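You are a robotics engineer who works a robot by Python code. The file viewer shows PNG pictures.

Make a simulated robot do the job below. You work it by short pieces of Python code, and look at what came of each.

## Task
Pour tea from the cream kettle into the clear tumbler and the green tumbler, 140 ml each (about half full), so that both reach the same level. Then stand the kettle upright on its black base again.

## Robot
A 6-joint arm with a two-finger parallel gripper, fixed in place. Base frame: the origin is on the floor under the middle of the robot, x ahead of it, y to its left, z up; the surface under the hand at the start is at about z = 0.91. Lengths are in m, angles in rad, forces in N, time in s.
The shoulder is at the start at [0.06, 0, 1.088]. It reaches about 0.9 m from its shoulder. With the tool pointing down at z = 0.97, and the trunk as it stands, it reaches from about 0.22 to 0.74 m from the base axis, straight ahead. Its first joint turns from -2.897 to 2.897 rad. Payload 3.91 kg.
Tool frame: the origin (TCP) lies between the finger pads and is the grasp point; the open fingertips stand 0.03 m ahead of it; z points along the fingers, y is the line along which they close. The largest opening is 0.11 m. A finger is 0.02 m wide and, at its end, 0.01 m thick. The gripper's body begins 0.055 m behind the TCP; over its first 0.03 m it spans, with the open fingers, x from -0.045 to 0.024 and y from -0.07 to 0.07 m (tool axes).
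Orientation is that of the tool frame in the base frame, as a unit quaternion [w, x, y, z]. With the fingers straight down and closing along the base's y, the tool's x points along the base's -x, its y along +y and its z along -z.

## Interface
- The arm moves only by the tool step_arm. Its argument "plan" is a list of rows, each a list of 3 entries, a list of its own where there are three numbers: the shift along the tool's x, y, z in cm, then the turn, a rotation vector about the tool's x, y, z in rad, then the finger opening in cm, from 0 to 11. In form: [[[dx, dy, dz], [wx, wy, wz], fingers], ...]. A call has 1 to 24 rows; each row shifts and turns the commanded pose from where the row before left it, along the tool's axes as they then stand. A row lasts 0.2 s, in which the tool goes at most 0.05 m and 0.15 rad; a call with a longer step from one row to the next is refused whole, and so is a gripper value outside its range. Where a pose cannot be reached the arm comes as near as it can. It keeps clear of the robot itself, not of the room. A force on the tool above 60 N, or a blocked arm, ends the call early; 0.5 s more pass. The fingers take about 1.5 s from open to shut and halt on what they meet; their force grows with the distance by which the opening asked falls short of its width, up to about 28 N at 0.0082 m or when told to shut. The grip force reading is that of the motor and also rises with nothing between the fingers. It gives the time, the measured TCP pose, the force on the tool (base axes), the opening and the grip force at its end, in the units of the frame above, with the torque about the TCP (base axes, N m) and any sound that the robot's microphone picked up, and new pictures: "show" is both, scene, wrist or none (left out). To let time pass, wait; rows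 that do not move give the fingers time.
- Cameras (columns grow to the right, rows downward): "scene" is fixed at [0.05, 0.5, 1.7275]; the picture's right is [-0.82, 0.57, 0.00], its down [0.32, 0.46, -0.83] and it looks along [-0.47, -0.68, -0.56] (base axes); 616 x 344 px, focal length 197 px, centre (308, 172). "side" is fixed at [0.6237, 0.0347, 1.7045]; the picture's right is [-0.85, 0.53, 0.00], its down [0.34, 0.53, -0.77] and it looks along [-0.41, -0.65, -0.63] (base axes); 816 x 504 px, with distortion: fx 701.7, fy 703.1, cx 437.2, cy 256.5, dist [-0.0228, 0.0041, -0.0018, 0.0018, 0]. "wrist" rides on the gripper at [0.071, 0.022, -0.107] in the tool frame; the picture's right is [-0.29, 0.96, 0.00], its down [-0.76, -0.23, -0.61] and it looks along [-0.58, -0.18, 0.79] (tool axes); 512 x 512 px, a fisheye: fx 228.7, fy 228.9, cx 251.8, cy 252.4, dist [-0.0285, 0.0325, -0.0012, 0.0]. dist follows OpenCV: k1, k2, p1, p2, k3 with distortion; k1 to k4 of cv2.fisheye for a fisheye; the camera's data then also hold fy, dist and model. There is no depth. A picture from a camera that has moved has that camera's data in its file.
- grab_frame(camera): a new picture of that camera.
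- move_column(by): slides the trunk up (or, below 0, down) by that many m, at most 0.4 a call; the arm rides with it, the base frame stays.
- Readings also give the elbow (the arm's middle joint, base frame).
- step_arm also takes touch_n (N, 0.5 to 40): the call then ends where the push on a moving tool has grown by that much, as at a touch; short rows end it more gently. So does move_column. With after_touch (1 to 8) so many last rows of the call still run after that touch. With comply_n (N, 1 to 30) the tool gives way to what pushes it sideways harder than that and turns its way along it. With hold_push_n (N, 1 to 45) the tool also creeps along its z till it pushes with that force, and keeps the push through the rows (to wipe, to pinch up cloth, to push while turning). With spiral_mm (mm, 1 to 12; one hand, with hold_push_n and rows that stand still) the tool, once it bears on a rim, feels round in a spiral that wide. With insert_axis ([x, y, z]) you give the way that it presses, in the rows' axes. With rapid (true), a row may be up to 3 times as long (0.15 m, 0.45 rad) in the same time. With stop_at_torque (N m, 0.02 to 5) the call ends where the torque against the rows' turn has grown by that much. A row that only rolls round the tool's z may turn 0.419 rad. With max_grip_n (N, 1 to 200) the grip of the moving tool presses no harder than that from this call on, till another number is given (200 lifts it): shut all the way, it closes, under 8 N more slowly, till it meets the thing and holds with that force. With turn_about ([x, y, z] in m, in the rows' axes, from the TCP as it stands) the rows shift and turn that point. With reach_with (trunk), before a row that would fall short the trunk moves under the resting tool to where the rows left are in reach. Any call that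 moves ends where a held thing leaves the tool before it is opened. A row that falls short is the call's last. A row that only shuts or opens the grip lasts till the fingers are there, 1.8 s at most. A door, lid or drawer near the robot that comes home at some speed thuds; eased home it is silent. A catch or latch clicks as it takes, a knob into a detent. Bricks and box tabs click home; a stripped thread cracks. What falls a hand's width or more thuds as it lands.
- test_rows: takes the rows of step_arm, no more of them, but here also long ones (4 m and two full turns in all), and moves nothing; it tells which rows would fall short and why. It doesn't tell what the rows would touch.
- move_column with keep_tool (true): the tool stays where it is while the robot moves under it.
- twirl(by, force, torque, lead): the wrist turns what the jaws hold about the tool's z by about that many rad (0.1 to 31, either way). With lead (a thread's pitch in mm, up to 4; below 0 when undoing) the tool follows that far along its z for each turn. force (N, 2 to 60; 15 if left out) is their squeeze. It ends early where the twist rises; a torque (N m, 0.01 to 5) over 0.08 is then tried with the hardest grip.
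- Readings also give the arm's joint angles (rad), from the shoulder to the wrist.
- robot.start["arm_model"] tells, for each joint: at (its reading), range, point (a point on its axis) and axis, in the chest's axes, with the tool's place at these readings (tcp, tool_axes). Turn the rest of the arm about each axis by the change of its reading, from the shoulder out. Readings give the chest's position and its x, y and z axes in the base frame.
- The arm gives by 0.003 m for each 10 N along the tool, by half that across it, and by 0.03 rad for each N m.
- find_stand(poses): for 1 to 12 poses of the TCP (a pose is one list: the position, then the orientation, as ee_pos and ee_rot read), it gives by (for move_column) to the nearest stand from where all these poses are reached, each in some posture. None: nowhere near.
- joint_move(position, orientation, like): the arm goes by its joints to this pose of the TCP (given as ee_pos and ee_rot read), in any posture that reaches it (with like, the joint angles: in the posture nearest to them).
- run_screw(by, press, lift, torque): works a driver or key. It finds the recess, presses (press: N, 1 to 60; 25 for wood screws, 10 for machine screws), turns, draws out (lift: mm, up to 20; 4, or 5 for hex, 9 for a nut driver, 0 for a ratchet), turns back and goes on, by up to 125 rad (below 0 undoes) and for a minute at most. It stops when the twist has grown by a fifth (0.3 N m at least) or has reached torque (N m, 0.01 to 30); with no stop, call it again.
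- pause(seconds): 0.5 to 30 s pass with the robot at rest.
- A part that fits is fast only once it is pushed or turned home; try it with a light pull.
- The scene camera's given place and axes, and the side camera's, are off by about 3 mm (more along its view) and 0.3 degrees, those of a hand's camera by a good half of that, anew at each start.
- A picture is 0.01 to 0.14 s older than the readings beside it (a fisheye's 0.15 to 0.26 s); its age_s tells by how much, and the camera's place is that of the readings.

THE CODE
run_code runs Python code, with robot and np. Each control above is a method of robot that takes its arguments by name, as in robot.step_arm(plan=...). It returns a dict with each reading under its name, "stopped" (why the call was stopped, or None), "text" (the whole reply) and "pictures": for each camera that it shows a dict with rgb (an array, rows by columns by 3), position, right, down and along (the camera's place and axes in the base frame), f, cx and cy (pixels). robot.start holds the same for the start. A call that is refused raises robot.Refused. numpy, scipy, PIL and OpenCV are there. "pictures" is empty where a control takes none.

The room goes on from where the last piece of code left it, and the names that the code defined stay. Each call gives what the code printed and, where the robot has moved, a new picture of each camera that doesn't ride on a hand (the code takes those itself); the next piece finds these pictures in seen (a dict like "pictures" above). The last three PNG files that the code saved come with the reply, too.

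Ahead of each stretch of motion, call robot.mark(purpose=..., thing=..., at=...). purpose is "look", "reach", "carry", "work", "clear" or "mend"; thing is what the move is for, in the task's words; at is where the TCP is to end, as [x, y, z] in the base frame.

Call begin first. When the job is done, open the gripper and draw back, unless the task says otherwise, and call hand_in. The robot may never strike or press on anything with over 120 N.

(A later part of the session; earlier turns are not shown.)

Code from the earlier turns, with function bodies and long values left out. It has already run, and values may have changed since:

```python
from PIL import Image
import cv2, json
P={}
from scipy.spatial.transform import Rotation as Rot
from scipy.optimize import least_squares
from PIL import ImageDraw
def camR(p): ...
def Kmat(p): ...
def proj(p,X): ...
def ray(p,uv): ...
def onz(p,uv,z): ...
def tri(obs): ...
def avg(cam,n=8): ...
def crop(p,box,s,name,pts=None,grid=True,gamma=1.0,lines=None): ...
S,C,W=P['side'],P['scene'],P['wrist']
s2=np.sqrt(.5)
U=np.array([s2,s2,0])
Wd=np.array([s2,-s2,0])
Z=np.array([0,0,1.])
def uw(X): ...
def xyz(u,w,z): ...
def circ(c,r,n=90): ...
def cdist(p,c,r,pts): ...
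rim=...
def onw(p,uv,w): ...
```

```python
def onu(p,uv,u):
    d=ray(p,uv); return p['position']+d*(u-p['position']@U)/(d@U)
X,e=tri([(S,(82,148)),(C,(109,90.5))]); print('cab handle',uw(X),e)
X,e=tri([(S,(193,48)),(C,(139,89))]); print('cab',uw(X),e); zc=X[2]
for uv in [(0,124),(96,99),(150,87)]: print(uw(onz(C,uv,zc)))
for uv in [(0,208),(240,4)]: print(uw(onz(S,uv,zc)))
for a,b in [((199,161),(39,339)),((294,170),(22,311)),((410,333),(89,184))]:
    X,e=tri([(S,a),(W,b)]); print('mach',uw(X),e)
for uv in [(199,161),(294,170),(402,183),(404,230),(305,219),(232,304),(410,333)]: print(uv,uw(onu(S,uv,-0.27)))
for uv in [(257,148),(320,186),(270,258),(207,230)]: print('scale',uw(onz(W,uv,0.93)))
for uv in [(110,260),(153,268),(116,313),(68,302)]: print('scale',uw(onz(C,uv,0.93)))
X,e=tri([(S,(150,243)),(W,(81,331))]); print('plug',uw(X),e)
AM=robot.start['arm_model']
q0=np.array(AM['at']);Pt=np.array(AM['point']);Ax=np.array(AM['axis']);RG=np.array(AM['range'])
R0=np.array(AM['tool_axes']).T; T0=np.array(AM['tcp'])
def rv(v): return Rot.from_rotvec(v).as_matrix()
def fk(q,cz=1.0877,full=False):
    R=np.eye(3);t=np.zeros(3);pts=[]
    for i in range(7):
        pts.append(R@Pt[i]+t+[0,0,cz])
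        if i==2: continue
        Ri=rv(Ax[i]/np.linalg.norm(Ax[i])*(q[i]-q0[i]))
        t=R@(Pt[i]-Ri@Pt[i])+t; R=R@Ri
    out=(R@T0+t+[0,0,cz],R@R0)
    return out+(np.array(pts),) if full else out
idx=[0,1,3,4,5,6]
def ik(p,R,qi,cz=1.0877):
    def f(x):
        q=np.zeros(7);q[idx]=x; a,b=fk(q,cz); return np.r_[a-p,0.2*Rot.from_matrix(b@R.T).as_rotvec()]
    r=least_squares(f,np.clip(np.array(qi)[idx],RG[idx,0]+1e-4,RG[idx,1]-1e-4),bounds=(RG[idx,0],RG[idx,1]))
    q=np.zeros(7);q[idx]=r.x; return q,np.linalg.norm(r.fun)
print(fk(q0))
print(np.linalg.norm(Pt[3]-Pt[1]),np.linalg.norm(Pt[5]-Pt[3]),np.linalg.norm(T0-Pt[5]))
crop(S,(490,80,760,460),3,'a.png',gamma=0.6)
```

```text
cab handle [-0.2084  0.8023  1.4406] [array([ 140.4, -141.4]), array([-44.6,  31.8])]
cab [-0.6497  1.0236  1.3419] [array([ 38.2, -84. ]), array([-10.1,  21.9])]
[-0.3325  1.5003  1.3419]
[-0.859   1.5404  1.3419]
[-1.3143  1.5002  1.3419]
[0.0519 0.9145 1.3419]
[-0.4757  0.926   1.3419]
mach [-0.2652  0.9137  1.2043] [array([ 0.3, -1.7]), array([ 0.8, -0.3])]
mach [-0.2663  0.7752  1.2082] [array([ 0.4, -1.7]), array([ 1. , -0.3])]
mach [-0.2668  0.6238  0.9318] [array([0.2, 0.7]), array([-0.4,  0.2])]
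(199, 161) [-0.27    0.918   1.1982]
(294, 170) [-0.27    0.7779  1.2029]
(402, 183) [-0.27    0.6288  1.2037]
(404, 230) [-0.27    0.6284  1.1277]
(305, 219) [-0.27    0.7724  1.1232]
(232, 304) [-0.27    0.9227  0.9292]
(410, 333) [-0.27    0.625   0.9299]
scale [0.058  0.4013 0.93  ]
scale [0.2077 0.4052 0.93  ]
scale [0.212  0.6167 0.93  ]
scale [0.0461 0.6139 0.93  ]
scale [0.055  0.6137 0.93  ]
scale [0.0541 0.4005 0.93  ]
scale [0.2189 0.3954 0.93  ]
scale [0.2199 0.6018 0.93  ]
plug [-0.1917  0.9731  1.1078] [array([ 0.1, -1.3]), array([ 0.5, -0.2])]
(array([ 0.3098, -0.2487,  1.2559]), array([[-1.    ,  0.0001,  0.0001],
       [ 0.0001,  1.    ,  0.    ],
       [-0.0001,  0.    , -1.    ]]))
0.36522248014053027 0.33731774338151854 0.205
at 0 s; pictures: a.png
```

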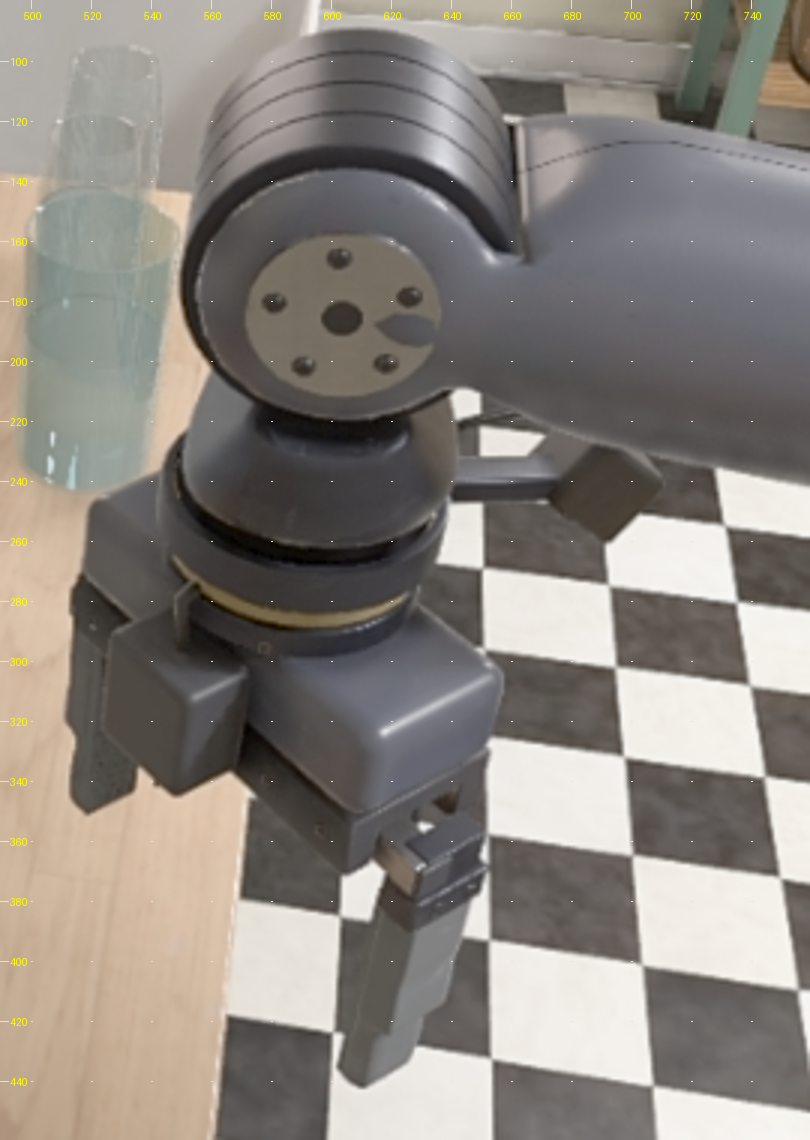

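```python
def line2(p,uv):
    d=uw(ray(p,uv)); o=uw(p['position']); return o[1:],d[1:]
for a,b in [((0,208),(0,124)),((240,4),(150,87))]:
    o1,d1=line2(S,a);o2,d2=line2(C,b); t=np.linalg.solve(np.c_[d1,-d2],o2-o1); print('cab edge w,z',o1+t[0]*d1)
X,e=tri([(S,(82,148)),(C,(90.5,95))]); print('cab handle',uw(X),e)
for s in (0.5,0.5,0.5,1,1,2,2):
    r=robot.pause(seconds=s); print(s,{k:v for k,v in r.items() if 'force' in k or 'torque' in k or k=='clock'})
print(r['text'])
print({k:v for k,v in robot.grab_frame(camera='side').items() if k!='pictures'})
```

```text
cab edge w,z [0.6738 1.5172]
cab edge w,z [0.6823 1.5154]
cab handle [-0.2166  0.8632  1.4195] [array([  96.9, -129. ]), array([-31.9,  30.5])]
0.5 {'clock': 0.5, 'ft_force': [0.3, 0.7, 0.5], 'mean force': [0.33, -0.01, -0.3], 'wrist_torque': [-0.03, 0.0, -0.01], 'finger_force': 0.0}
0.5 {'clock': 1.0, 'ft_force': [0.2, 0.9, 0.1], 'mean force': [-0.05, -0.02, 0.27], 'wrist_torque': [-0.03, 0.03, 0.02], 'finger_force': 0.1}
0.5 {'clock': 1.5, 'ft_force': [-0.3, -0.1, -0.3], 'mean force': [0.2, 0.17, 0.31], 'wrist_torque': [0.03, 0.0, -0.01], 'finger_force': 0.2}
1 {'clock': 2.5, 'ft_force': [-0.1, -0.3, 0.2], 'mean force': [0.11, -0.23, 0.04], 'wrist_torque': [0.0, -0.04, -0.03], 'finger_force': 0.1}
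1 {'clock': 3.5, 'ft_force': [0.6, -0.1, -0.1], 'mean force': [0.07, -0.05, 0.12], 'wrist_torque': [-0.01, -0.03, 0.0], 'finger_force': 0.1}
2 {'clock': 5.5, 'ft_force': [-0.7, 0.1, 0.5], 'mean force': [-0.12, -0.04, -0.12], 'wrist_torque': [0.04, 0.0, -0.01], 'finger_force': 0.1}
2 {'clock': 7.5, 'ft_force': [-1.3, 0.3, 0.5], 'mean force': [0.13, -0.09, -0.01], 'wrist_torque': [-0.02, 0.0, 0.0], 'finger_force': 0.0}
clock: 7.5
ee_pos: [0.3099, -0.249, 1.2547]
ee_rot: [0.001, 0.0, 1.0, 0.0]
ft_force: [-1.3, 0.3, 0.5]
mean force: [0.13, -0.09, -0.01]
wrist_torque: [-0.02, 0.0, 0.0]
grip_width: 0.11
finger_force: 0.0
joint angles: [0.782, 0.124, 0.0, 1.333, 0.0, 1.684, -0.782]
elbow: [0.0703, -0.0106, 1.4554]
trunk travel left (down, up): [-0.528, 0.062]
chest position: [0.0002, -0.0004, 1.0877]
chest axes: [[1.0, 0.0, -0.0001], [0.0, 1.0, 0.0], [0.0001, 0.0, 1.0]]
{'stopped': None, 'text': 'taken', 'taken': ''}
at 8 s; pictures: scene, side
```

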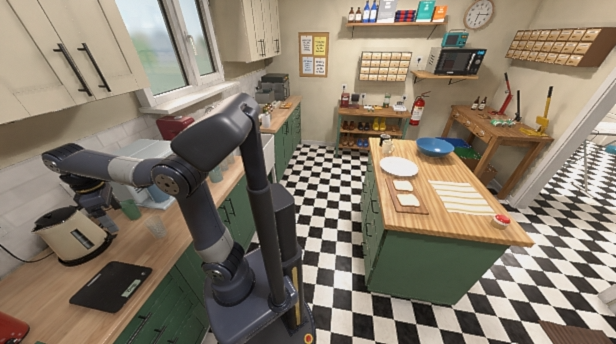

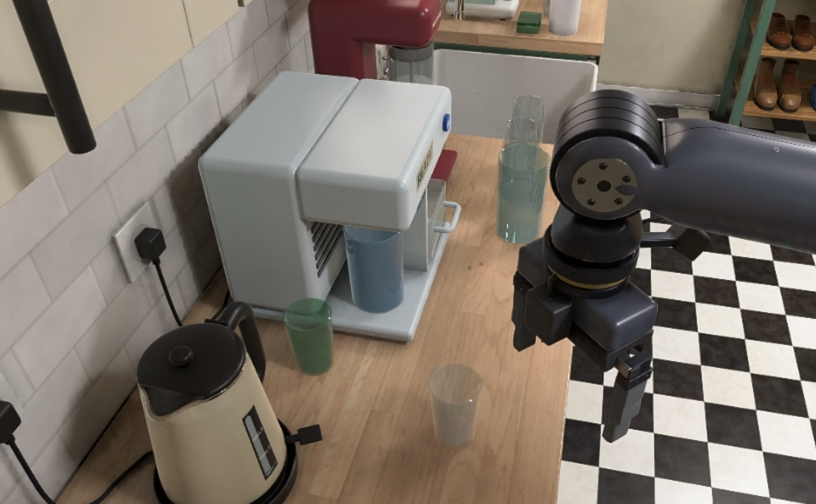

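```python
ob={'clear_rim':[(428,383),(431,374),(440,366),(455,362.6),(470,366),(479,374),(482,383),(478,394),(469,401),(456,404),(442,401),(432,393)],
'clear_bot':[(434.5,434),(438,440),(445,444),(454,446),(464,444),(471,439),(474,433)],
'green_rim':[(283,316),(286,308),(296,300.5),(310,297.3),(322,299.5),(329,305),(331.6,312),(325,323),(314,329),(303,330.4),(291,327)],
'green_bot':[(297.5,367),(302,372.5),(312,375.6),(322,373.5),(329,369),(332.3,362)]}
for n in ('clear','green'):
    def f(x): return np.r_[cdist(S,[x[0],x[1],x[2]],x[3],np.array(ob[n+'_rim'])),cdist(S,[x[0],x[1],0.91],x[4],np.array(ob[n+'_bot']))]
    r=least_squares(f,[.287,-.456,1.01,.036,.028] if n=='clear' else [.394,-.676,1.01,.036,.028],diff_step=1e-4); print(n,r.x,uw(r.x[:3]),r.fun.round(1))
    globals()['T_'+n]=r.x
bot=np.array([(286,448),(285,462),(279,478),(268,491),(255,501),(172,502),(164,492),(159,478)])
base=np.array([(279,419),(288,430),(294,445),(295,458),(291,474),(282,489),(268,502),(153,482),(155,468),(156,495)])
for nm,pts,zs in (('bot',bot,(0.935,0.94,0.945)),('base',base,(0.925,0.93,0.935))):
  for z in zs:
    r=least_squares(lambda x:cdist(S,[x[0],x[1],z],x[2],pts),[.573,-.555,.085],diff_step=1e-3); print(nm,z,r.x,uw([*r.x[:2],z]),r.fun.round(1))
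KC=xyz(0.0115,0.798,0)
L=[circ(KC+Z*1.1235,0.0605),circ(KC+Z*0.94,0.083),circ(KC+Z*0.93,0.092)]
for T in (T_clear,T_green): L+=[circ(T[:3],T[3]),circ([T[0],T[1],.91],T[4])]
crop(S,(120,280,500,504),4,'a.png',lines=L,gamma=.7)
crop(C,(20,190,180,280),9,'b.png',lines=L,gamma=.7)
crop(W,(60,130,230,330),6,'c.png',lines=L,gamma=.7)
```

```text
clear [ 0.2843 -0.4588  1.0066  0.0346  0.0283] [-0.1234  0.5254  1.0066] [-0.3  0.2  0.1  0.1 -0.2 -0.1 -0.1  0.2  0.1 -0.2 -0.   0.2  0.1 -0.3  0.2  0.   0.1 -0.1  0.1]
green [ 0.3946 -0.6739  1.0117  0.0339  0.0267] [-0.1975  0.7555  1.0117] [-0.1  0.   0.2  0.1 -0.   0.  -0.5  0.  -0.1  0.   0.5 -0.3 -0.1 -0.2  0.1  0.   0.4]
bot 0.935 [ 0.572  -0.5617  0.0801] [0.0073 0.8016 0.935 ] [ 0.5  0.1 -0.7 -0.2  0.2  0.5  0.2 -0.6]
bot 0.94 [ 0.5723 -0.5578  0.0796] [0.0103 0.7991 0.94  ] [ 0.5  0.1 -0.7 -0.2  0.2  0.5  0.2 -0.6]
bot 0.945 [ 0.5727 -0.5539  0.0791] [0.0133 0.7966 0.945 ] [ 0.5  0.1 -0.7 -0.2  0.2  0.5  0.2 -0.6]
base 0.925 [ 0.5714 -0.5645  0.09  ] [0.0048 0.8032 0.925 ] [-0.1  0.4  0.2 -0.4 -0.6 -0.3  1.  -0.4  0.5 -0.2]
base 0.93 [ 0.5717 -0.5607  0.0894] [0.0078 0.8007 0.93  ] [-0.1  0.4  0.2 -0.4 -0.6 -0.3  1.  -0.4  0.5 -0.2]
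base 0.935 [ 0.572  -0.5568  0.0888] [0.0108 0.7982 0.935 ] [-0.1  0.4  0.2 -0.4 -0.6 -0.3  1.  -0.4  0.5 -0.2]
at 8 s; pictures: a.png, b.png, c.png
```

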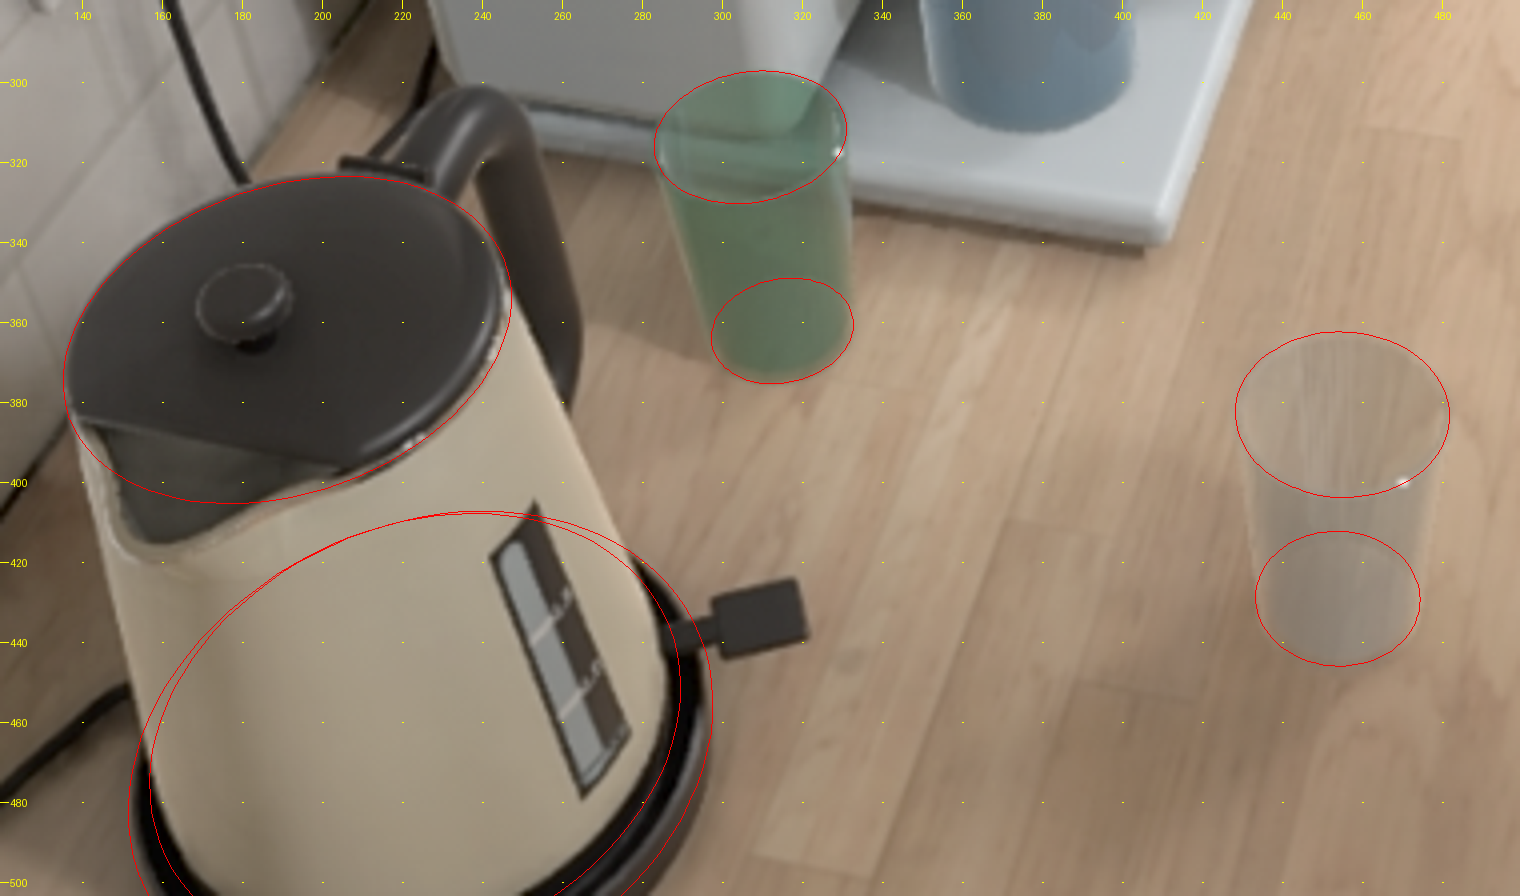

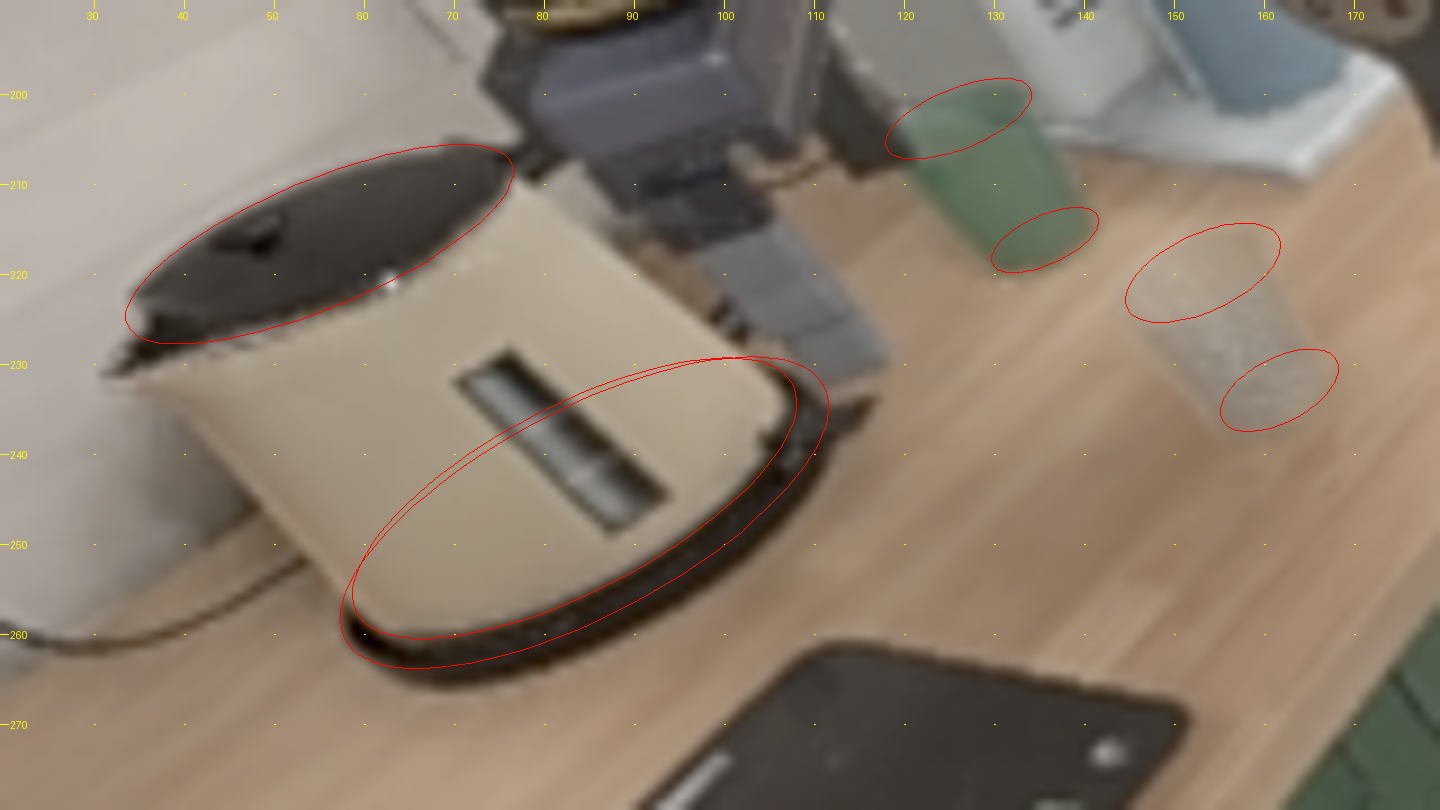

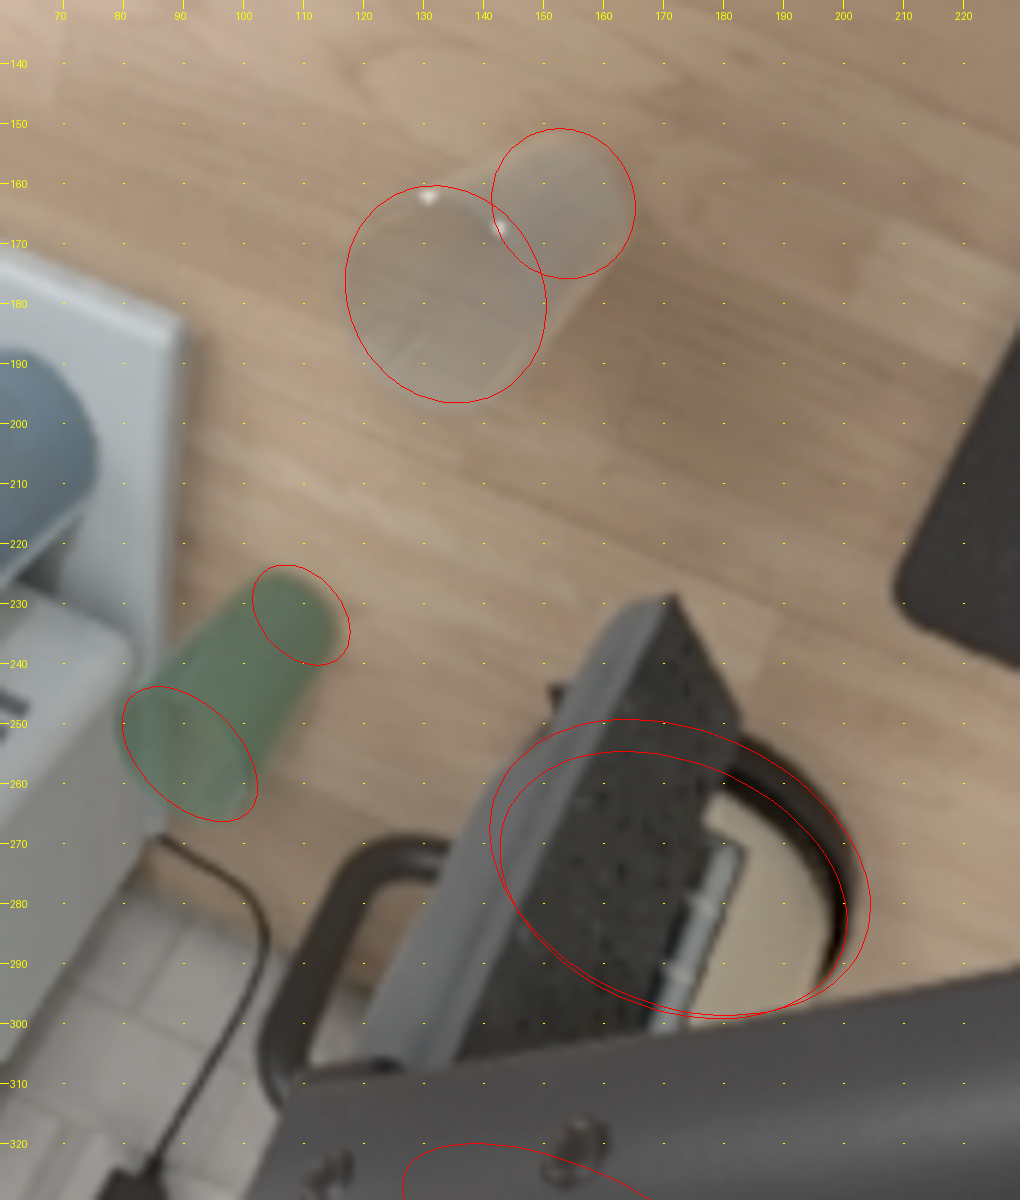

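```python
CL=xyz(-0.1225,0.526,0); GR=xyz(-0.199,0.7565,0); ZR=1.011
# kettle frame: origin at top rim centre; x=f (spout), y=l, z=k
RK0=np.c_[U,-Wd,Z]; PK0=xyz(0.0115,0.798,1.1235)
LIP=np.array([0.080,0,-0.001])
def rad(k): return 0.0605+(0.081-0.0605)*(-k)/0.19
kp=[]
for k in np.linspace(-0.195,0,27):
    for t in np.linspace(-np.pi,np.pi,60,endpoint=False):
        r=rad(k)+0.02*max(0,1+k/0.035)**1.5*max(0,1-abs(t)/0.6)
        kp.append([r*np.cos(t),r*np.sin(t),k])
for r in (0.02,0.04,0.06,0.07): kp+=list(circ([0,0,-0.195],r,30))
kp+=list(circ([0,0,0.008],0.045,30))+list(circ([0.012,0,0.028],0.013,12))
HP=np.array([[-0.06,0,-0.008],[-0.096,0,-0.009],[-0.114,0,-0.017],[-0.124,0,-0.035],[-0.126,0,-0.08],[-0.127,0,-0.128],[-0.118,0,-0.146],[-0.10,0,-0.152],[-0.075,0,-0.152]])
KP=np.array(kp)
def boxpts(lo,hi,n=5):
    g=np.stack(np.meshgrid(*[np.linspace(a,b,n) for a,b in zip(lo,hi)]),-1).reshape(-1,3); return g
def grip_pts(op):
    return np.r_[boxpts([-.024,-.07,-.10],[.024,.07,-.055],7),boxpts([-.048,-.02,-.10],[-.024,.02,-.055],4),
      boxpts([-.01,op/2,-.055],[.01,op/2+.014,.03]),boxpts([-.01,-op/2-.014,-.055],[.01,-op/2,.03]),boxpts([.058,.005,-.137],[.098,.045,-.097],3),
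      circ([0,0,-.11],.038,20),circ([0,0,-.15],.038,20)]
def sdbox(Q,lo,hi):
    c=(np.array(lo)+hi)/2;h=(np.array(hi)-lo)/2;d=np.abs(Q-c)-h
    return np.linalg.norm(np.maximum(d,0),axis=1)+np.minimum(d.max(1),0)
def sdcyl(Q,c,r,z1):
    d=np.c_[np.hypot(Q[:,0]-c[0],Q[:,1]-c[1])-r,Q[:,2]-z1]
    return np.linalg.norm(np.maximum(d,0),axis=1)+np.minimum(d.max(1),0)
def clear(X,rr=0):
    Q=uw(X)
    o=dict(mach=np.minimum.reduce([sdbox(Q,[-.55,.623,1.12],[-.265,.93,1.212]),sdbox(Q,[-.55,.77,.9],[-.265,.93,1.212]),sdbox(Q,[-.55,.62,.9],[-.265,.93,.935]),sdbox(Q,[-.55,.65,.9],[-.295,.93,1.2]),sdbox(Q,[-.55,.585,.9],[-.41,.93,1.08])]),
      cl=sdcyl(Q,uw(CL),.035,ZR),gr=sdcyl(Q,uw(GR),.035,ZR),top=sdbox(Q,[-2,.375,0],[2,1,.91]),wall=np.minimum(.99-Q[:,1],sdbox(Q,[-.215,.95,1.08],[-.165,1,1.135])),
      base=np.minimum(sdcyl(Q,uw(KC),.09,.937),sdcyl(Q,[-.045,.70],.02,.957)),scale=sdbox(Q,[.045,.395,.9],[.22,.62,.935]),cab=sdbox(Q,[-.4,.64,1.51],[1,1,2]))
    return {k:float((v-rr).min()) for k,v in o.items()}
def fmt(d,th=.05): return ' '.join(f'{k}:{v*1000:.0f}' for k,v in d.items() if v<th)
def arm_sph(q,cz):
    p,R,J=fk(q,cz,True); t=np.linspace(0,1,14)[:,None]
    c=np.r_[J[5]+(J[4]-J[5])*t*1.3,[J[5]],J[5]+(p-J[5])*np.array([[.25],[.4],[.5]])]
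    r=np.r_[np.linspace(.030,.04,14),.044,.036,.038,.036]
    return c,r
def vis(q,cz,X,cam,Pk=None,Rk=None):
    c,r=arm_sph(q,cz); p,R=fk(q,cz); g=grip_pts(.02)@R.T+p
    c=np.r_[c,g]; r=np.r_[r,np.full(len(g),.003)]
    if Pk is not None: c=np.r_[c,KP@Rk.T+Pk]; r=np.r_[r,np.full(len(KP),.003)]
    d=cam['position']-X; d/=np.linalg.norm(d); v=c-X
    return (np.linalg.norm(v-np.outer(v@d,d),axis=1)-r).min()
def graspK(psi,beta,zg,depth=0):
    psi,beta=np.radians([psi,beta]); h=np.array([np.cos(psi),-np.sin(psi),0]); z=h*np.cos(beta)-Z*np.sin(beta); y=np.array([np.sin(psi),np.cos(psi),0]); x=np.cross(y,z)
    return np.array([-0.1255,0,zg-1.1235])+depth*z,np.c_[x,y,z]
def kpose(lip,gam,al,lean=0):
    R=rv(Z*np.radians(-45-gam))@rv(np.array([0,1,0])*np.radians(al))@rv(Z*np.radians(lean))
    return lip-R@LIP,R
def f0(gam): a=np.radians(-45-gam); return np.array([np.cos(a),np.sin(a),0])
# capacity against tilt
g=np.stack(np.meshgrid(np.arange(-.08,.085,.002),np.arange(-.08,.081,.002),np.arange(-.184,0,.002)),-1).reshape(-1,3)+np.random.uniform(-.001,.001,(1,3))
th=np.arctan2(g[:,1],g[:,0]); ins=g[np.hypot(g[:,0],g[:,1])<rad(g[:,2])-.003+0.02*np.maximum(0,1+g[:,2]/.035)**1.5*np.maximum(0,1-abs(th)/.6)]
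def cap(al,h=0):
    a=np.radians(al); up=np.array([-np.sin(a),0,np.cos(a)]); return ((ins-LIP+[.003,0,0])@up<h).sum()*.008
print([(a,round(cap(a))) for a in range(45,100,5)])
for cz in (1.0877,1.145):
 for psi,beta in ((90,0),(90,10),(90,20),(80,10)):
  pg,Rg=graspK(psi,beta,1.07)
  qg,e=ik(PK0+RK0@pg,RK0@Rg,[1,.8,0,1.4,-.4,-.6,.3],cz); print('cz',cz,psi,beta,'grasp',qg[idx].round(2),round(e,4))
  for gam in (5,15,25):
   for al in (72,85):
    Pk,Rk=kpose(GR+Z*1.045-0.008*f0(gam),gam,al)
    q,e=ik(Pk+Rk@pg,Rk@Rg,[.8,.9,0,.9,1.57,-1.7,-2.5],cz)
    X=GR+Z*.968+.03*xyz(.89,-.46,0)
    print('   ',gam,al,q[idx].round(2),round(e,4),fmt(clear(KP@Rk.T+Pk)),'vis',round(vis(q,cz,X,S,Pk,Rk),3))
```

```text
[(45, 1684), (50, 1448), (55, 1173), (60, 906), (65, 666), (70, 454), (75, 277), (80, 134), (85, 36), (90, 0), (95, 0)]
cz 1.0877 90 0 grasp [ 1.06  1.09  1.07 -0.47 -0.64  0.39] 0.0
    5 72 [ 0.83  0.98  0.77  1.58 -1.61 -2.65] 0.0 mach:8 cl:1 gr:34 vis -0.014
    5 85 [ 0.83  1.1   0.5   1.56 -1.59 -3.  ] 0.0087 mach:5 cl:23 gr:34 vis 0.007
    15 72 [ 0.8   1.13  0.49  1.58 -1.81 -2.78] 0.0 mach:16 cl:8 gr:34 vis -0.015
    15 85 [ 0.81  1.18  0.38  1.54 -1.72 -3.  ] 0.0284 mach:11 cl:17 gr:34 vis -0.01
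    25 72 [ 0.79  1.35  0.06  1.5  -1.98 -3.  ] 0.0046 mach:25 cl:6 gr:34 vis -0.029
    25 85 [ 0.8   1.23  0.28  1.53 -1.84 -3.  ] 0.0513 mach:17 cl:19 gr:34 vis -0.017
cz 1.0877 90 10 grasp [ 1.06  1.04  1.05 -0.7  -0.43  0.6 ] 0.0
    5 72 [ 0.84  1.1   0.51  1.63 -1.77 -2.78] 0.0 mach:8 cl:1 gr:34 vis 0.006
    5 85 [ 0.83  1.17  0.38  1.56 -1.71 -3.  ] 0.0279 mach:5 cl:23 gr:34 vis 0.001
    15 72 [ 0.82  1.33  0.07  1.55 -1.97 -3.  ] 0.0003 mach:16 cl:8 gr:34 vis -0.015
    15 85 [ 0.82  1.22  0.29  1.54 -1.82 -3.  ] 0.049 mach:11 cl:17 gr:34 vis -0.009
    25 72 [ 0.8   1.35  0.03  1.52 -2.01 -3.  ] 0.032 mach:25 cl:6 gr:34 vis -0.028
    25 85 [ 0.81  1.27  0.22  1.53 -1.93 -3.  ] 0.0728 mach:17 cl:19 gr:34 vis -0.018
cz 1.0877 90 20 grasp [ 1.06  1.01  0.99 -1.31 -0.26  1.2 ] 0.0
    5 72 [ 0.85  1.29  0.1   1.62 -1.94 -2.99] 0.0 mach:8 cl:1 gr:34 vis 0.006
    5 85 [ 0.84  1.22  0.3   1.56 -1.81 -3.  ] 0.0485 mach:5 cl:23 gr:34 vis 0.001
    15 72 [ 0.83  1.34  0.03  1.57 -2.01 -3.  ] 0.0262 mach:16 cl:8 gr:34 vis -0.008
    15 85 [ 0.83  1.26  0.23  1.54 -1.92 -3.  ] 0.0704 mach:11 cl:17 gr:34 vis -0.008
    25 72 [ 0.82  1.35  0.03  1.54 -2.01 -3.  ] 0.0645 mach:25 cl:6 gr:34 vis -0.018
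    25 85 [ 0.82  1.29  0.17  1.54 -2.01 -3.  ] 0.0945 mach:17 cl:19 gr:34 vis -0.015
cz 1.0877 80 10 grasp [ 1.12  1.07  0.98 -1.09 -0.57  0.92] 0.0
    5 72 [ 0.84  1.04  0.53  1.79 -1.72 -2.82] 0.0 mach:8 cl:1 gr:34 vis 0.027
    5 85 [ 0.83  1.11  0.41  1.71 -1.68 -3.  ] 0.0361 mach:5 cl:23 gr:34 vis 0.019
    15 72 [ 0.82  1.25  0.12  1.73 -1.94 -2.99] 0.0 mach:16 cl:8 gr:34 vis 0.006
    15 85 [ 0.82  1.18  0.29  1.7  -1.81 -3.  ] 0.0532 mach:11 cl:17 gr:34 vis 0.008
    25 72 [ 0.8   1.3   0.03  1.68 -2.01 -3.  ] 0.0278 mach:25 cl:6 gr:34 vis -0.009
    25 85 [ 0.81  1.23  0.19  1.69 -1.93 -3.  ] 0.0739 mach:17 cl:19 gr:34 vis -0.002
cz 1.145 90 0 grasp [ 1.06  1.2   1.04 -0.43 -0.72  0.33] 0.0
    5 72 [ 0.83  1.05  0.83  1.58 -1.61 -2.52] 0.0 mach:8 cl:1 gr:34 vis -0.014
    5 85 [ 0.83  1.18  0.51  1.58 -1.61 -2.94] 0.0 mach:5 cl:23 gr:34 vis 0.012
    15 72 [ 0.8   1.18  0.57  1.61 -1.81 -2.65] 0.0 mach:16 cl:8 gr:34 vis -0.01
    15 85 [ 0.82  1.28  0.31  1.57 -1.76 -3.  ] 0.0137 mach:11 cl:17 gr:34 vis -0.002
    25 72 [ 0.79  1.4   0.12  1.55 -2.   -2.89] 0.0 mach:25 cl:6 gr:34 vis -0.023
    25 85 [ 0.8   1.34  0.21  1.55 -1.87 -3.  ] 0.0378 mach:17 cl:19 gr:34 vis -0.013
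cz 1.145 90 10 grasp [ 1.06  1.14  1.05 -0.58 -0.51  0.47] 0.0
    5 72 [ 0.84  1.15  0.6   1.66 -1.76 -2.65] 0.0 mach:8 cl:1 gr:34 vis 0.01
    5 85 [ 0.84  1.28  0.32  1.58 -1.74 -3.  ] 0.0131 mach:5 cl:23 gr:34 vis 0.009
    15 72 [ 0.82  1.33  0.23  1.63 -1.96 -2.82] 0.0 mach:16 cl:8 gr:34 vis -0.005
    15 85 [ 0.82  1.33  0.22  1.57 -1.86 -3.  ] 0.0352 mach:11 cl:17 gr:34 vis -0.003
    25 72 [ 0.81  1.43  0.03  1.56 -2.01 -2.92] 0.0307 mach:25 cl:6 gr:34 vis -0.016
    25 85 [ 0.81  1.37  0.15  1.56 -1.96 -3.  ] 0.0598 mach:17 cl:19 gr:34 vis -0.01
cz 1.145 90 20 grasp [ 1.06  1.1   1.01 -0.98 -0.31  0.87] 0.0
    5 72 [ 0.85  1.29  0.27  1.68 -1.92 -2.81] 0.0 mach:8 cl:1 gr:34 vis 0.016
    5 85 [ 0.84  1.32  0.23  1.58 -1.84 -3.  ] 0.0346 mach:5 cl:23 gr:34 vis 0.008
    15 72 [ 0.84  1.38  0.11  1.64 -2.01 -2.88] 0.0236 mach:16 cl:8 gr:34 vis 0.004
    15 85 [ 0.83  1.36  0.16  1.57 -1.95 -3.  ] 0.0573 mach:11 cl:17 gr:34 vis 0.0
    25 72 [ 0.82  1.37  0.14  1.65 -2.01 -2.84] 0.063 mach:25 cl:6 gr:34 vis -0.003
    25 85 [ 0.83  1.38  0.12  1.57 -2.01 -3.  ] 0.0829 mach:17 cl:19 gr:34 vis -0.004
cz 1.145 80 10 grasp [ 1.12  1.17  0.98 -0.97 -0.62  0.78] 0.0
    5 72 [ 0.84  1.07  0.64  1.81 -1.68 -2.69] 0.0 mach:8 cl:1 gr:34 vis 0.032
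    5 85 [ 0.84  1.2   0.36  1.74 -1.71 -3.  ] 0.0196 mach:5 cl:23 gr:34 vis 0.029
    15 72 [ 0.82  1.24  0.31  1.8  -1.91 -2.8 ] 0.0 mach:16 cl:8 gr:34 vis 0.016
    15 85 [ 0.82  1.28  0.23  1.73 -1.84 -3.  ] 0.0377 mach:11 cl:17 gr:34 vis 0.017
    25 72 [ 0.81  1.33  0.13  1.76 -2.01 -2.85] 0.0225 mach:25 cl:6 gr:34 vis 0.002
    25 85 [ 0.82  1.33  0.13  1.72 -1.96 -3.  ] 0.0595 mach:17 cl:19 gr:34 vis 0.008
at 8 s; pictures: none, as the robot has not moved
```

```python
from scipy.interpolate import CubicSpline, PchipInterpolator, BSpline
from scipy.spatial.transform import Slerp
def q2R(q): return Rot.from_quat([q[1],q[2],q[3],q[0]]).as_matrix()
def R2q(R): x=Rot.from_matrix(R).as_quat(); return [x[3],x[0],x[1],x[2]]
def toolR(head,pitch):
    h=f0(head); b=np.radians(pitch); z=h*np.cos(b)-Z*np.sin(b); y=np.cross(Z,h); return np.c_[np.cross(y,z),y,z]
def ease(n): t=np.arange(1,n+1)/n; return t*t*(3-2*t)
def bez(pts,s):
    pts=np.array(pts,float); k=min(3,len(pts)-1); m=len(pts)-k
    return BSpline(np.r_[[0]*k,np.linspace(0,1,m+1),[1]*k],pts,k)(np.clip(s,0,1))
def arclen(pts,s,wt=None):
    t=np.linspace(0,1,400); X=bez(pts,t); D=np.diff(X,axis=0)*(1 if wt is None else np.array(wt)); L=np.r_[0,np.cumsum(np.linalg.norm(D,axis=1)+1e-12)]
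    return bez(pts,np.interp(s*L[-1],L,t))
def path(pts,Ra,Rb,n,rs=(0,1)):
    s=ease(n); X=arclen(pts,s); sl=Slerp([0,1],Rot.from_matrix([Ra,Rb]))
    return [(x,sl(np.clip((t-rs[0])/(rs[1]-rs[0]),0,1)).as_matrix()) for x,t in zip(X,s)]
ST=dict(p=np.array(robot.start['ee_pos']),R=q2R(robot.start['ee_rot']),g=11.0,r=robot.start)
def rows_for(poses,g=None,start=None):
    p,R=start or (ST['p'],ST['R']); rows=[]
    gs=np.broadcast_to(ST['g'] if g is None else g,len(poses))
    for (a,B),gg in zip(poses,gs):
        rows.append([[float(v) for v in 100*R.T@(a-p)],[float(v) for v in Rot.from_matrix(R.T@B).as_rotvec()],float(gg)]); p,R=a,B
    return rows
def meas(r=None): r=r or ST['r']; return np.array(r['ee_pos']),q2R(r['ee_rot'])
def rep(r):
    p,R=meas(r); print('t',r['clock'],'uwz',uw(p),'err mm',(1000*uw(p-ST['p'])).round(1),'rot err deg',np.degrees(uw(Rot.from_matrix(R@ST['R'].T).as_rotvec())).round(2),'F',r['ft_force'],r.get('mean force'),'T uwz',uw(r['wrist_torque']).round(2),'grip',r['grip_width'],r['finger_force'],'stop',r['stopped'],[l for l in r['text'].split('\n') if 'sound' in l or 'hear' in l])
def go(poses,g=None,quiet=False,**kw):
    rows=rows_for(poses,g); r=robot.step_arm(plan=rows,**kw)
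    ST.update(p=poses[-1][0],R=poses[-1][1],g=rows[-1][2],r=r)
    if not quiet or r['stopped']: rep(r)
    if r['stopped']: ST['p'],ST['R']=meas(r); print(r['text'])
    return r
HD=np.array([a+(b-a)*t for a,b in zip(HP[:-1],HP[1:]) for t in np.linspace(0,1,10)])
def sdkettle(X,rr=0):
    Q=(X-PK0)@RK0; d=np.c_[np.hypot(Q[:,0],Q[:,1])-rad(np.clip(Q[:,2],-.2,0)),Q[:,2]-.012]
    b=np.linalg.norm(np.maximum(d,0),axis=1)+np.minimum(d.max(1),0)
    h=np.linalg.norm(Q[:,None]-HD[None],axis=2).min(1)-.011
    return dict(kbody=float((b-rr).min()),khandle=float((h-rr).min()))
def check(poses,q,op=.09,held=None,kettle=True,cz=1.0877,every=1,th=.04):
    for i,(p,R) in enumerate(poses):
        qn,e=ik(p,R,q,cz); dq=np.abs(qn-q).max(); q=qn
        if i%every and i!=len(poses)-1: continue
        c,r=arm_sph(q,cz); G=grip_pts(op)@R.T+p; X=np.r_[c,G]; rr=np.r_[r,np.zeros(len(G))]
        d=clear(X,rr)
        if kettle: d.update(sdkettle(X,rr))
        print(i,uw(p).round(3),q[idx].round(2),'dq %.2f e %.4f'%(dq,e),fmt(d,th),'| held',fmt(clear(held@R.T+p),th) if held is not None else '')
    return q
RG1=toolR(20,50); PG1=GR+Z*0.982; PRE1=PG1-0.085*RG1[:,2]
GR2=xyz(-0.080,0.443,0); RG2=toolR(32,50); PG2=GR2+Z*0.982
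p1=path([ST['p'],ST['p']+xyz(-.07,.13,0),PRE1-0.07*RG1[:,2],PRE1],ST['R'],RG1,12)
q=check(p1,q0); print()
q=check(path([PRE1,PG1],RG1,RG1,5),q); print()
TP=np.r_[circ(GR+Z*.91,.027,20),circ(GR+Z*1.011,.035,20)]; TPt=(TP-PG1)@RG1
for h2 in (20,32):
  RG2=toolR(h2,50)
  p2=path([PG1,PG1+Z*.06,PG1+xyz(.03,-.07,.14),PG2+xyz(0,0,.15),PG2+Z*.11,PG2+Z*.004],RG1,RG2,18)
  qq=check(p2,q,.066,TPt); print()
pg,Rg=graspK(90,55,1.065,-0.005)
print(ik(PK0+RK0@pg,RK0@Rg,q))
for T in (CL,GR2):
  for al in (55,70,88):
    Pk,Rk=kpose(T+Z*1.035-0.012*f0(-65),-65,al)
    qq,e=ik(Pk+Rk@pg,Rk@Rg,[.8,.3,0,1.9,-1.5,1.3,0.5])
    print(al,qq[idx].round(2),round(e,4),fmt(clear(KP@Rk.T+Pk)),'vis',round(vis(qq,1.0877,T+Z*.968+.03*U,S,Pk,Rk),3))
print(robot.test_rows(plan=rows_for(p1,9.0))['text'])
```

```text
0 [0.039 0.403 1.255] [ 0.8   0.14  1.32  0.    1.66 -0.78] dq 0.02 e 0.0000  | held 
1 [0.027 0.424 1.252] [ 0.83  0.17  1.29  0.01  1.62 -0.75] dq 0.04 e 0.0000  | held 
2 [0.008 0.454 1.245] [ 0.88  0.23  1.26  0.03  1.55 -0.71] dq 0.08 e 0.0000  | held 
3 [-0.017  0.49   1.231] [ 0.94  0.29  1.23  0.04  1.44 -0.66] dq 0.11 e 0.0000  | held 
4 [-0.046  0.528  1.21 ] [ 0.99  0.37  1.2   0.06  1.3  -0.59] dq 0.14 e 0.0000  | held 
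5 [-0.076  0.566  1.184] [ 1.03  0.45  1.19  0.07  1.15 -0.5 ] dq 0.15 e 0.0000  | held 
6 [-0.105  0.603  1.155] [ 1.07  0.54  1.17  0.08  0.99 -0.41] dq 0.16 e 0.0000  | held 
7 [-0.131  0.635  1.124] [ 1.09  0.64  1.14  0.07  0.84 -0.3 ] dq 0.15 e 0.0000  | held 
8 [-0.154  0.663  1.096] [ 1.1   0.72  1.11  0.05  0.71 -0.19] dq 0.13 e 0.0000  | held 
9 [-0.169  0.685  1.071] [ 1.11  0.8   1.07  0.02  0.62 -0.07] dq 0.11 e 0.0000 mach:33 | held 
10 [-0.178  0.7    1.054] [ 1.11  0.86  1.04 -0.02  0.56  0.02] dq 0.09 e 0.0000 mach:28 gr:32 | held 
11 [-0.18   0.705  1.047] [ 1.1   0.88  1.03 -0.04  0.54  0.06] dq 0.04 e 0.0000 mach:28 gr:26 | held 

0 [-0.182  0.71   1.04 ] [ 1.1   0.9   1.01 -0.04  0.53  0.06] dq 0.02 e 0.0000 mach:28 gr:19 khandle:36 | held 
1 [-0.187  0.723  1.024] [ 1.1   0.96  0.96 -0.04  0.53  0.06] dq 0.06 e 0.0000 mach:28 gr:11 khandle:28 | held 
2 [-0.192  0.738  1.005] [ 1.11  1.03  0.88 -0.04  0.53  0.05] dq 0.07 e 0.0000 mach:28 gr:10 khandle:24 | held 
3 [-0.197  0.751  0.989] [ 1.11  1.09  0.81 -0.04  0.54  0.05] dq 0.07 e 0.0000 mach:14 gr:10 khandle:23 | held 
4 [-0.199  0.757  0.982] [ 1.11  1.11  0.78 -0.03  0.55  0.05] dq 0.03 e 0.0000 mach:8 gr:10 khandle:24 | held 

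0 [-0.199  0.756  0.987] [ 1.11  1.11  0.78 -0.03  0.55  0.05] dq 0.01 e 0.0000 mach:13 gr:-2 khandle:25 | held mach:33 gr:-8 top:5
1 [-0.199  0.755  1.   ] [ 1.11  1.09  0.78 -0.03  0.58  0.05] dq 0.02 e 0.0000 mach:14 gr:-2 khandle:26 | held mach:34 gr:-9 top:18
2 [-0.197  0.751  1.02 ] [ 1.11  1.05  0.79 -0.03  0.6   0.05] dq 0.04 e 0.0000 mach:18 gr:-2 khandle:30 | held mach:36 gr:-14 top:38
3 [-0.192  0.741  1.044] [ 1.1   0.99  0.84 -0.03  0.62  0.05] dq 0.06 e 0.0000 mach:17 gr:4 khandle:34 | held gr:-25
4 [-0.184  0.721  1.069] [ 1.1   0.9   0.92 -0.04  0.62  0.05] dq 0.09 e 0.0000 mach:21 gr:29 khandle:39 | held gr:-14
5 [-0.173  0.693  1.09 ] [ 1.1   0.79  1.05 -0.04  0.6   0.06] dq 0.12 e 0.0000 mach:32 | held gr:10
6 [-0.16   0.659  1.105] [ 1.09  0.68  1.19 -0.05  0.57  0.07] dq 0.14 e 0.0000  | held 
7 [-0.145  0.621  1.116] [ 1.09  0.56  1.34 -0.06  0.54  0.08] dq 0.15 e 0.0000  | held 
8 [-0.131  0.581  1.122] [ 1.08  0.45  1.49 -0.07  0.5   0.1 ] dq 0.15 e 0.0000  | held cl:39
9 [-0.116  0.54   1.124] [ 1.08  0.34  1.63 -0.08  0.47  0.11] dq 0.14 e 0.0000  | held 
10 [-0.101  0.501  1.123] [ 1.07  0.24  1.77 -0.1   0.44  0.13] dq 0.13 e 0.0000  | held cl:40
11 [-0.088  0.465  1.114] [ 1.06  0.15  1.9  -0.12  0.4   0.16] dq 0.13 e 0.0000  | held cl:32
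12 [-0.081  0.447  1.084] [ 1.06  0.16  2.   -0.17  0.29  0.22] dq 0.11 e 0.0000  | held cl:27
13 [-0.08   0.444  1.052] [ 1.06  0.22  2.05 -0.29  0.18  0.34] dq 0.12 e 0.0000  | held cl:31
14 [-0.08   0.443  1.025] [ 1.06  0.29  2.08 -0.64  0.08  0.69] dq 0.35 e 0.0000 cl:34 | held cl:31
15 [-0.08   0.443  1.004] [ 1.06  0.35  2.1  -1.78  0.05  1.84] dq 1.14 e 0.0000 cl:34 | held cl:31 top:22
16 [-0.08   0.443  0.991] [ 1.06  0.39  2.11 -2.45  0.08  2.51] dq 0.67 e 0.0000 cl:34 | held cl:25 top:9
17 [-0.08   0.443  0.986] [ 1.06  0.41  2.11 -2.57  0.09  2.63] dq 0.12 e 0.0000 cl:34 | held cl:24 top:4

0 [-0.199  0.756  0.987] [ 1.11  1.11  0.78 -0.04  0.56  0.05] dq 0.01 e 0.0000 mach:13 gr:-2 khandle:25 | held mach:33 gr:-8 top:5
1 [-0.199  0.755  1.   ] [ 1.1   1.09  0.78 -0.04  0.58  0.06] dq 0.02 e 0.0000 mach:14 gr:-2 khandle:26 | held mach:34 gr:-9 top:18
2 [-0.197  0.751  1.02 ] [ 1.1   1.05  0.79 -0.05  0.6   0.08] dq 0.04 e 0.0000 mach:18 gr:-2 khandle:29 | held mach:36 gr:-14 top:38
3 [-0.192  0.741  1.044] [ 1.1   0.99  0.84 -0.07  0.62  0.1 ] dq 0.06 e 0.0000 mach:19 gr:4 khandle:35 | held gr:-25
4 [-0.184  0.721  1.069] [ 1.09  0.9   0.92 -0.09  0.63  0.13] dq 0.09 e 0.0000 mach:22 gr:29 khandle:39 | held gr:-14
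5 [-0.173  0.693  1.09 ] [ 1.09  0.79  1.05 -0.12  0.61  0.17] dq 0.12 e 0.0000 mach:34 | held gr:10
6 [-0.16   0.659  1.105] [ 1.08  0.68  1.19 -0.15  0.58  0.22] dq 0.14 e 0.0000  | held 
7 [-0.145  0.621  1.116] [ 1.07  0.57  1.34 -0.19  0.55  0.28] dq 0.15 e 0.0000  | held 
8 [-0.131  0.581  1.122] [ 1.05  0.45  1.48 -0.24  0.52  0.35] dq 0.15 e 0.0000  | held cl:39
9 [-0.116  0.54   1.124] [ 1.04  0.35  1.63 -0.29  0.5   0.43] dq 0.14 e 0.0000  | held 
10 [-0.101  0.501  1.123] [ 1.02  0.25  1.76 -0.36  0.48  0.51] dq 0.13 e 0.0000  | held cl:40
11 [-0.088  0.465  1.114] [ 1.    0.16  1.89 -0.43  0.45  0.62] dq 0.13 e 0.0000  | held cl:32
12 [-0.081  0.447  1.084] [ 0.98  0.17  1.99 -0.59  0.37  0.81] dq 0.19 e 0.0000  | held cl:28
13 [-0.08   0.444  1.052] [ 0.98  0.24  2.04 -0.84  0.29  1.08] dq 0.27 e 0.0000  | held cl:31
14 [-0.08   0.443  1.025] [ 0.97  0.31  2.07 -1.15  0.25  1.42] dq 0.34 e 0.0000 cl:36 | held cl:31
15 [-0.08   0.443  1.004] [ 0.97  0.37  2.08 -1.45  0.24  1.74] dq 0.32 e 0.0000 cl:36 | held cl:31 top:22
16 [-0.08   0.443  0.991] [ 0.97  0.4   2.09 -1.65  0.24  1.94] dq 0.21 e 0.0000 cl:36 | held cl:25 top:9
17 [-0.08   0.443  0.986] [ 0.97  0.42  2.1  -1.71  0.24  2.01] dq 0.07 e 0.0000 cl:36 | held cl:24 top:4

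(array([ 1.0266,  1.1401,  0.    ,  0.4312,  0.1658,  0.9796, -0.2919]), np.float64(2.512149071246378e-09))
55 [ 1.17  0.35  1.66 -1.3   0.81  0.55] 0.0 cl:22 top:12 vis 0.069
70 [ 1.02  0.37  1.64 -1.48  1.06  0.56] 0.0 cl:24 vis 0.069
88 [ 0.85  0.45  1.6  -1.66  1.34  0.51] 0.0 cl:24 vis 0.045
55 [ 1.15  0.12  1.94 -1.34  0.82  0.61] 0.0 cl:50 top:13 vis 0.068
70 [ 0.94  0.15  1.91 -1.48  1.12  0.62] 0.0  vis 0.068
88 [ 0.74  0.26  1.87 -1.62  1.45  0.58] 0.0  vis 0.049
every row is in reach
at 8 s; pictures: scene, side
```

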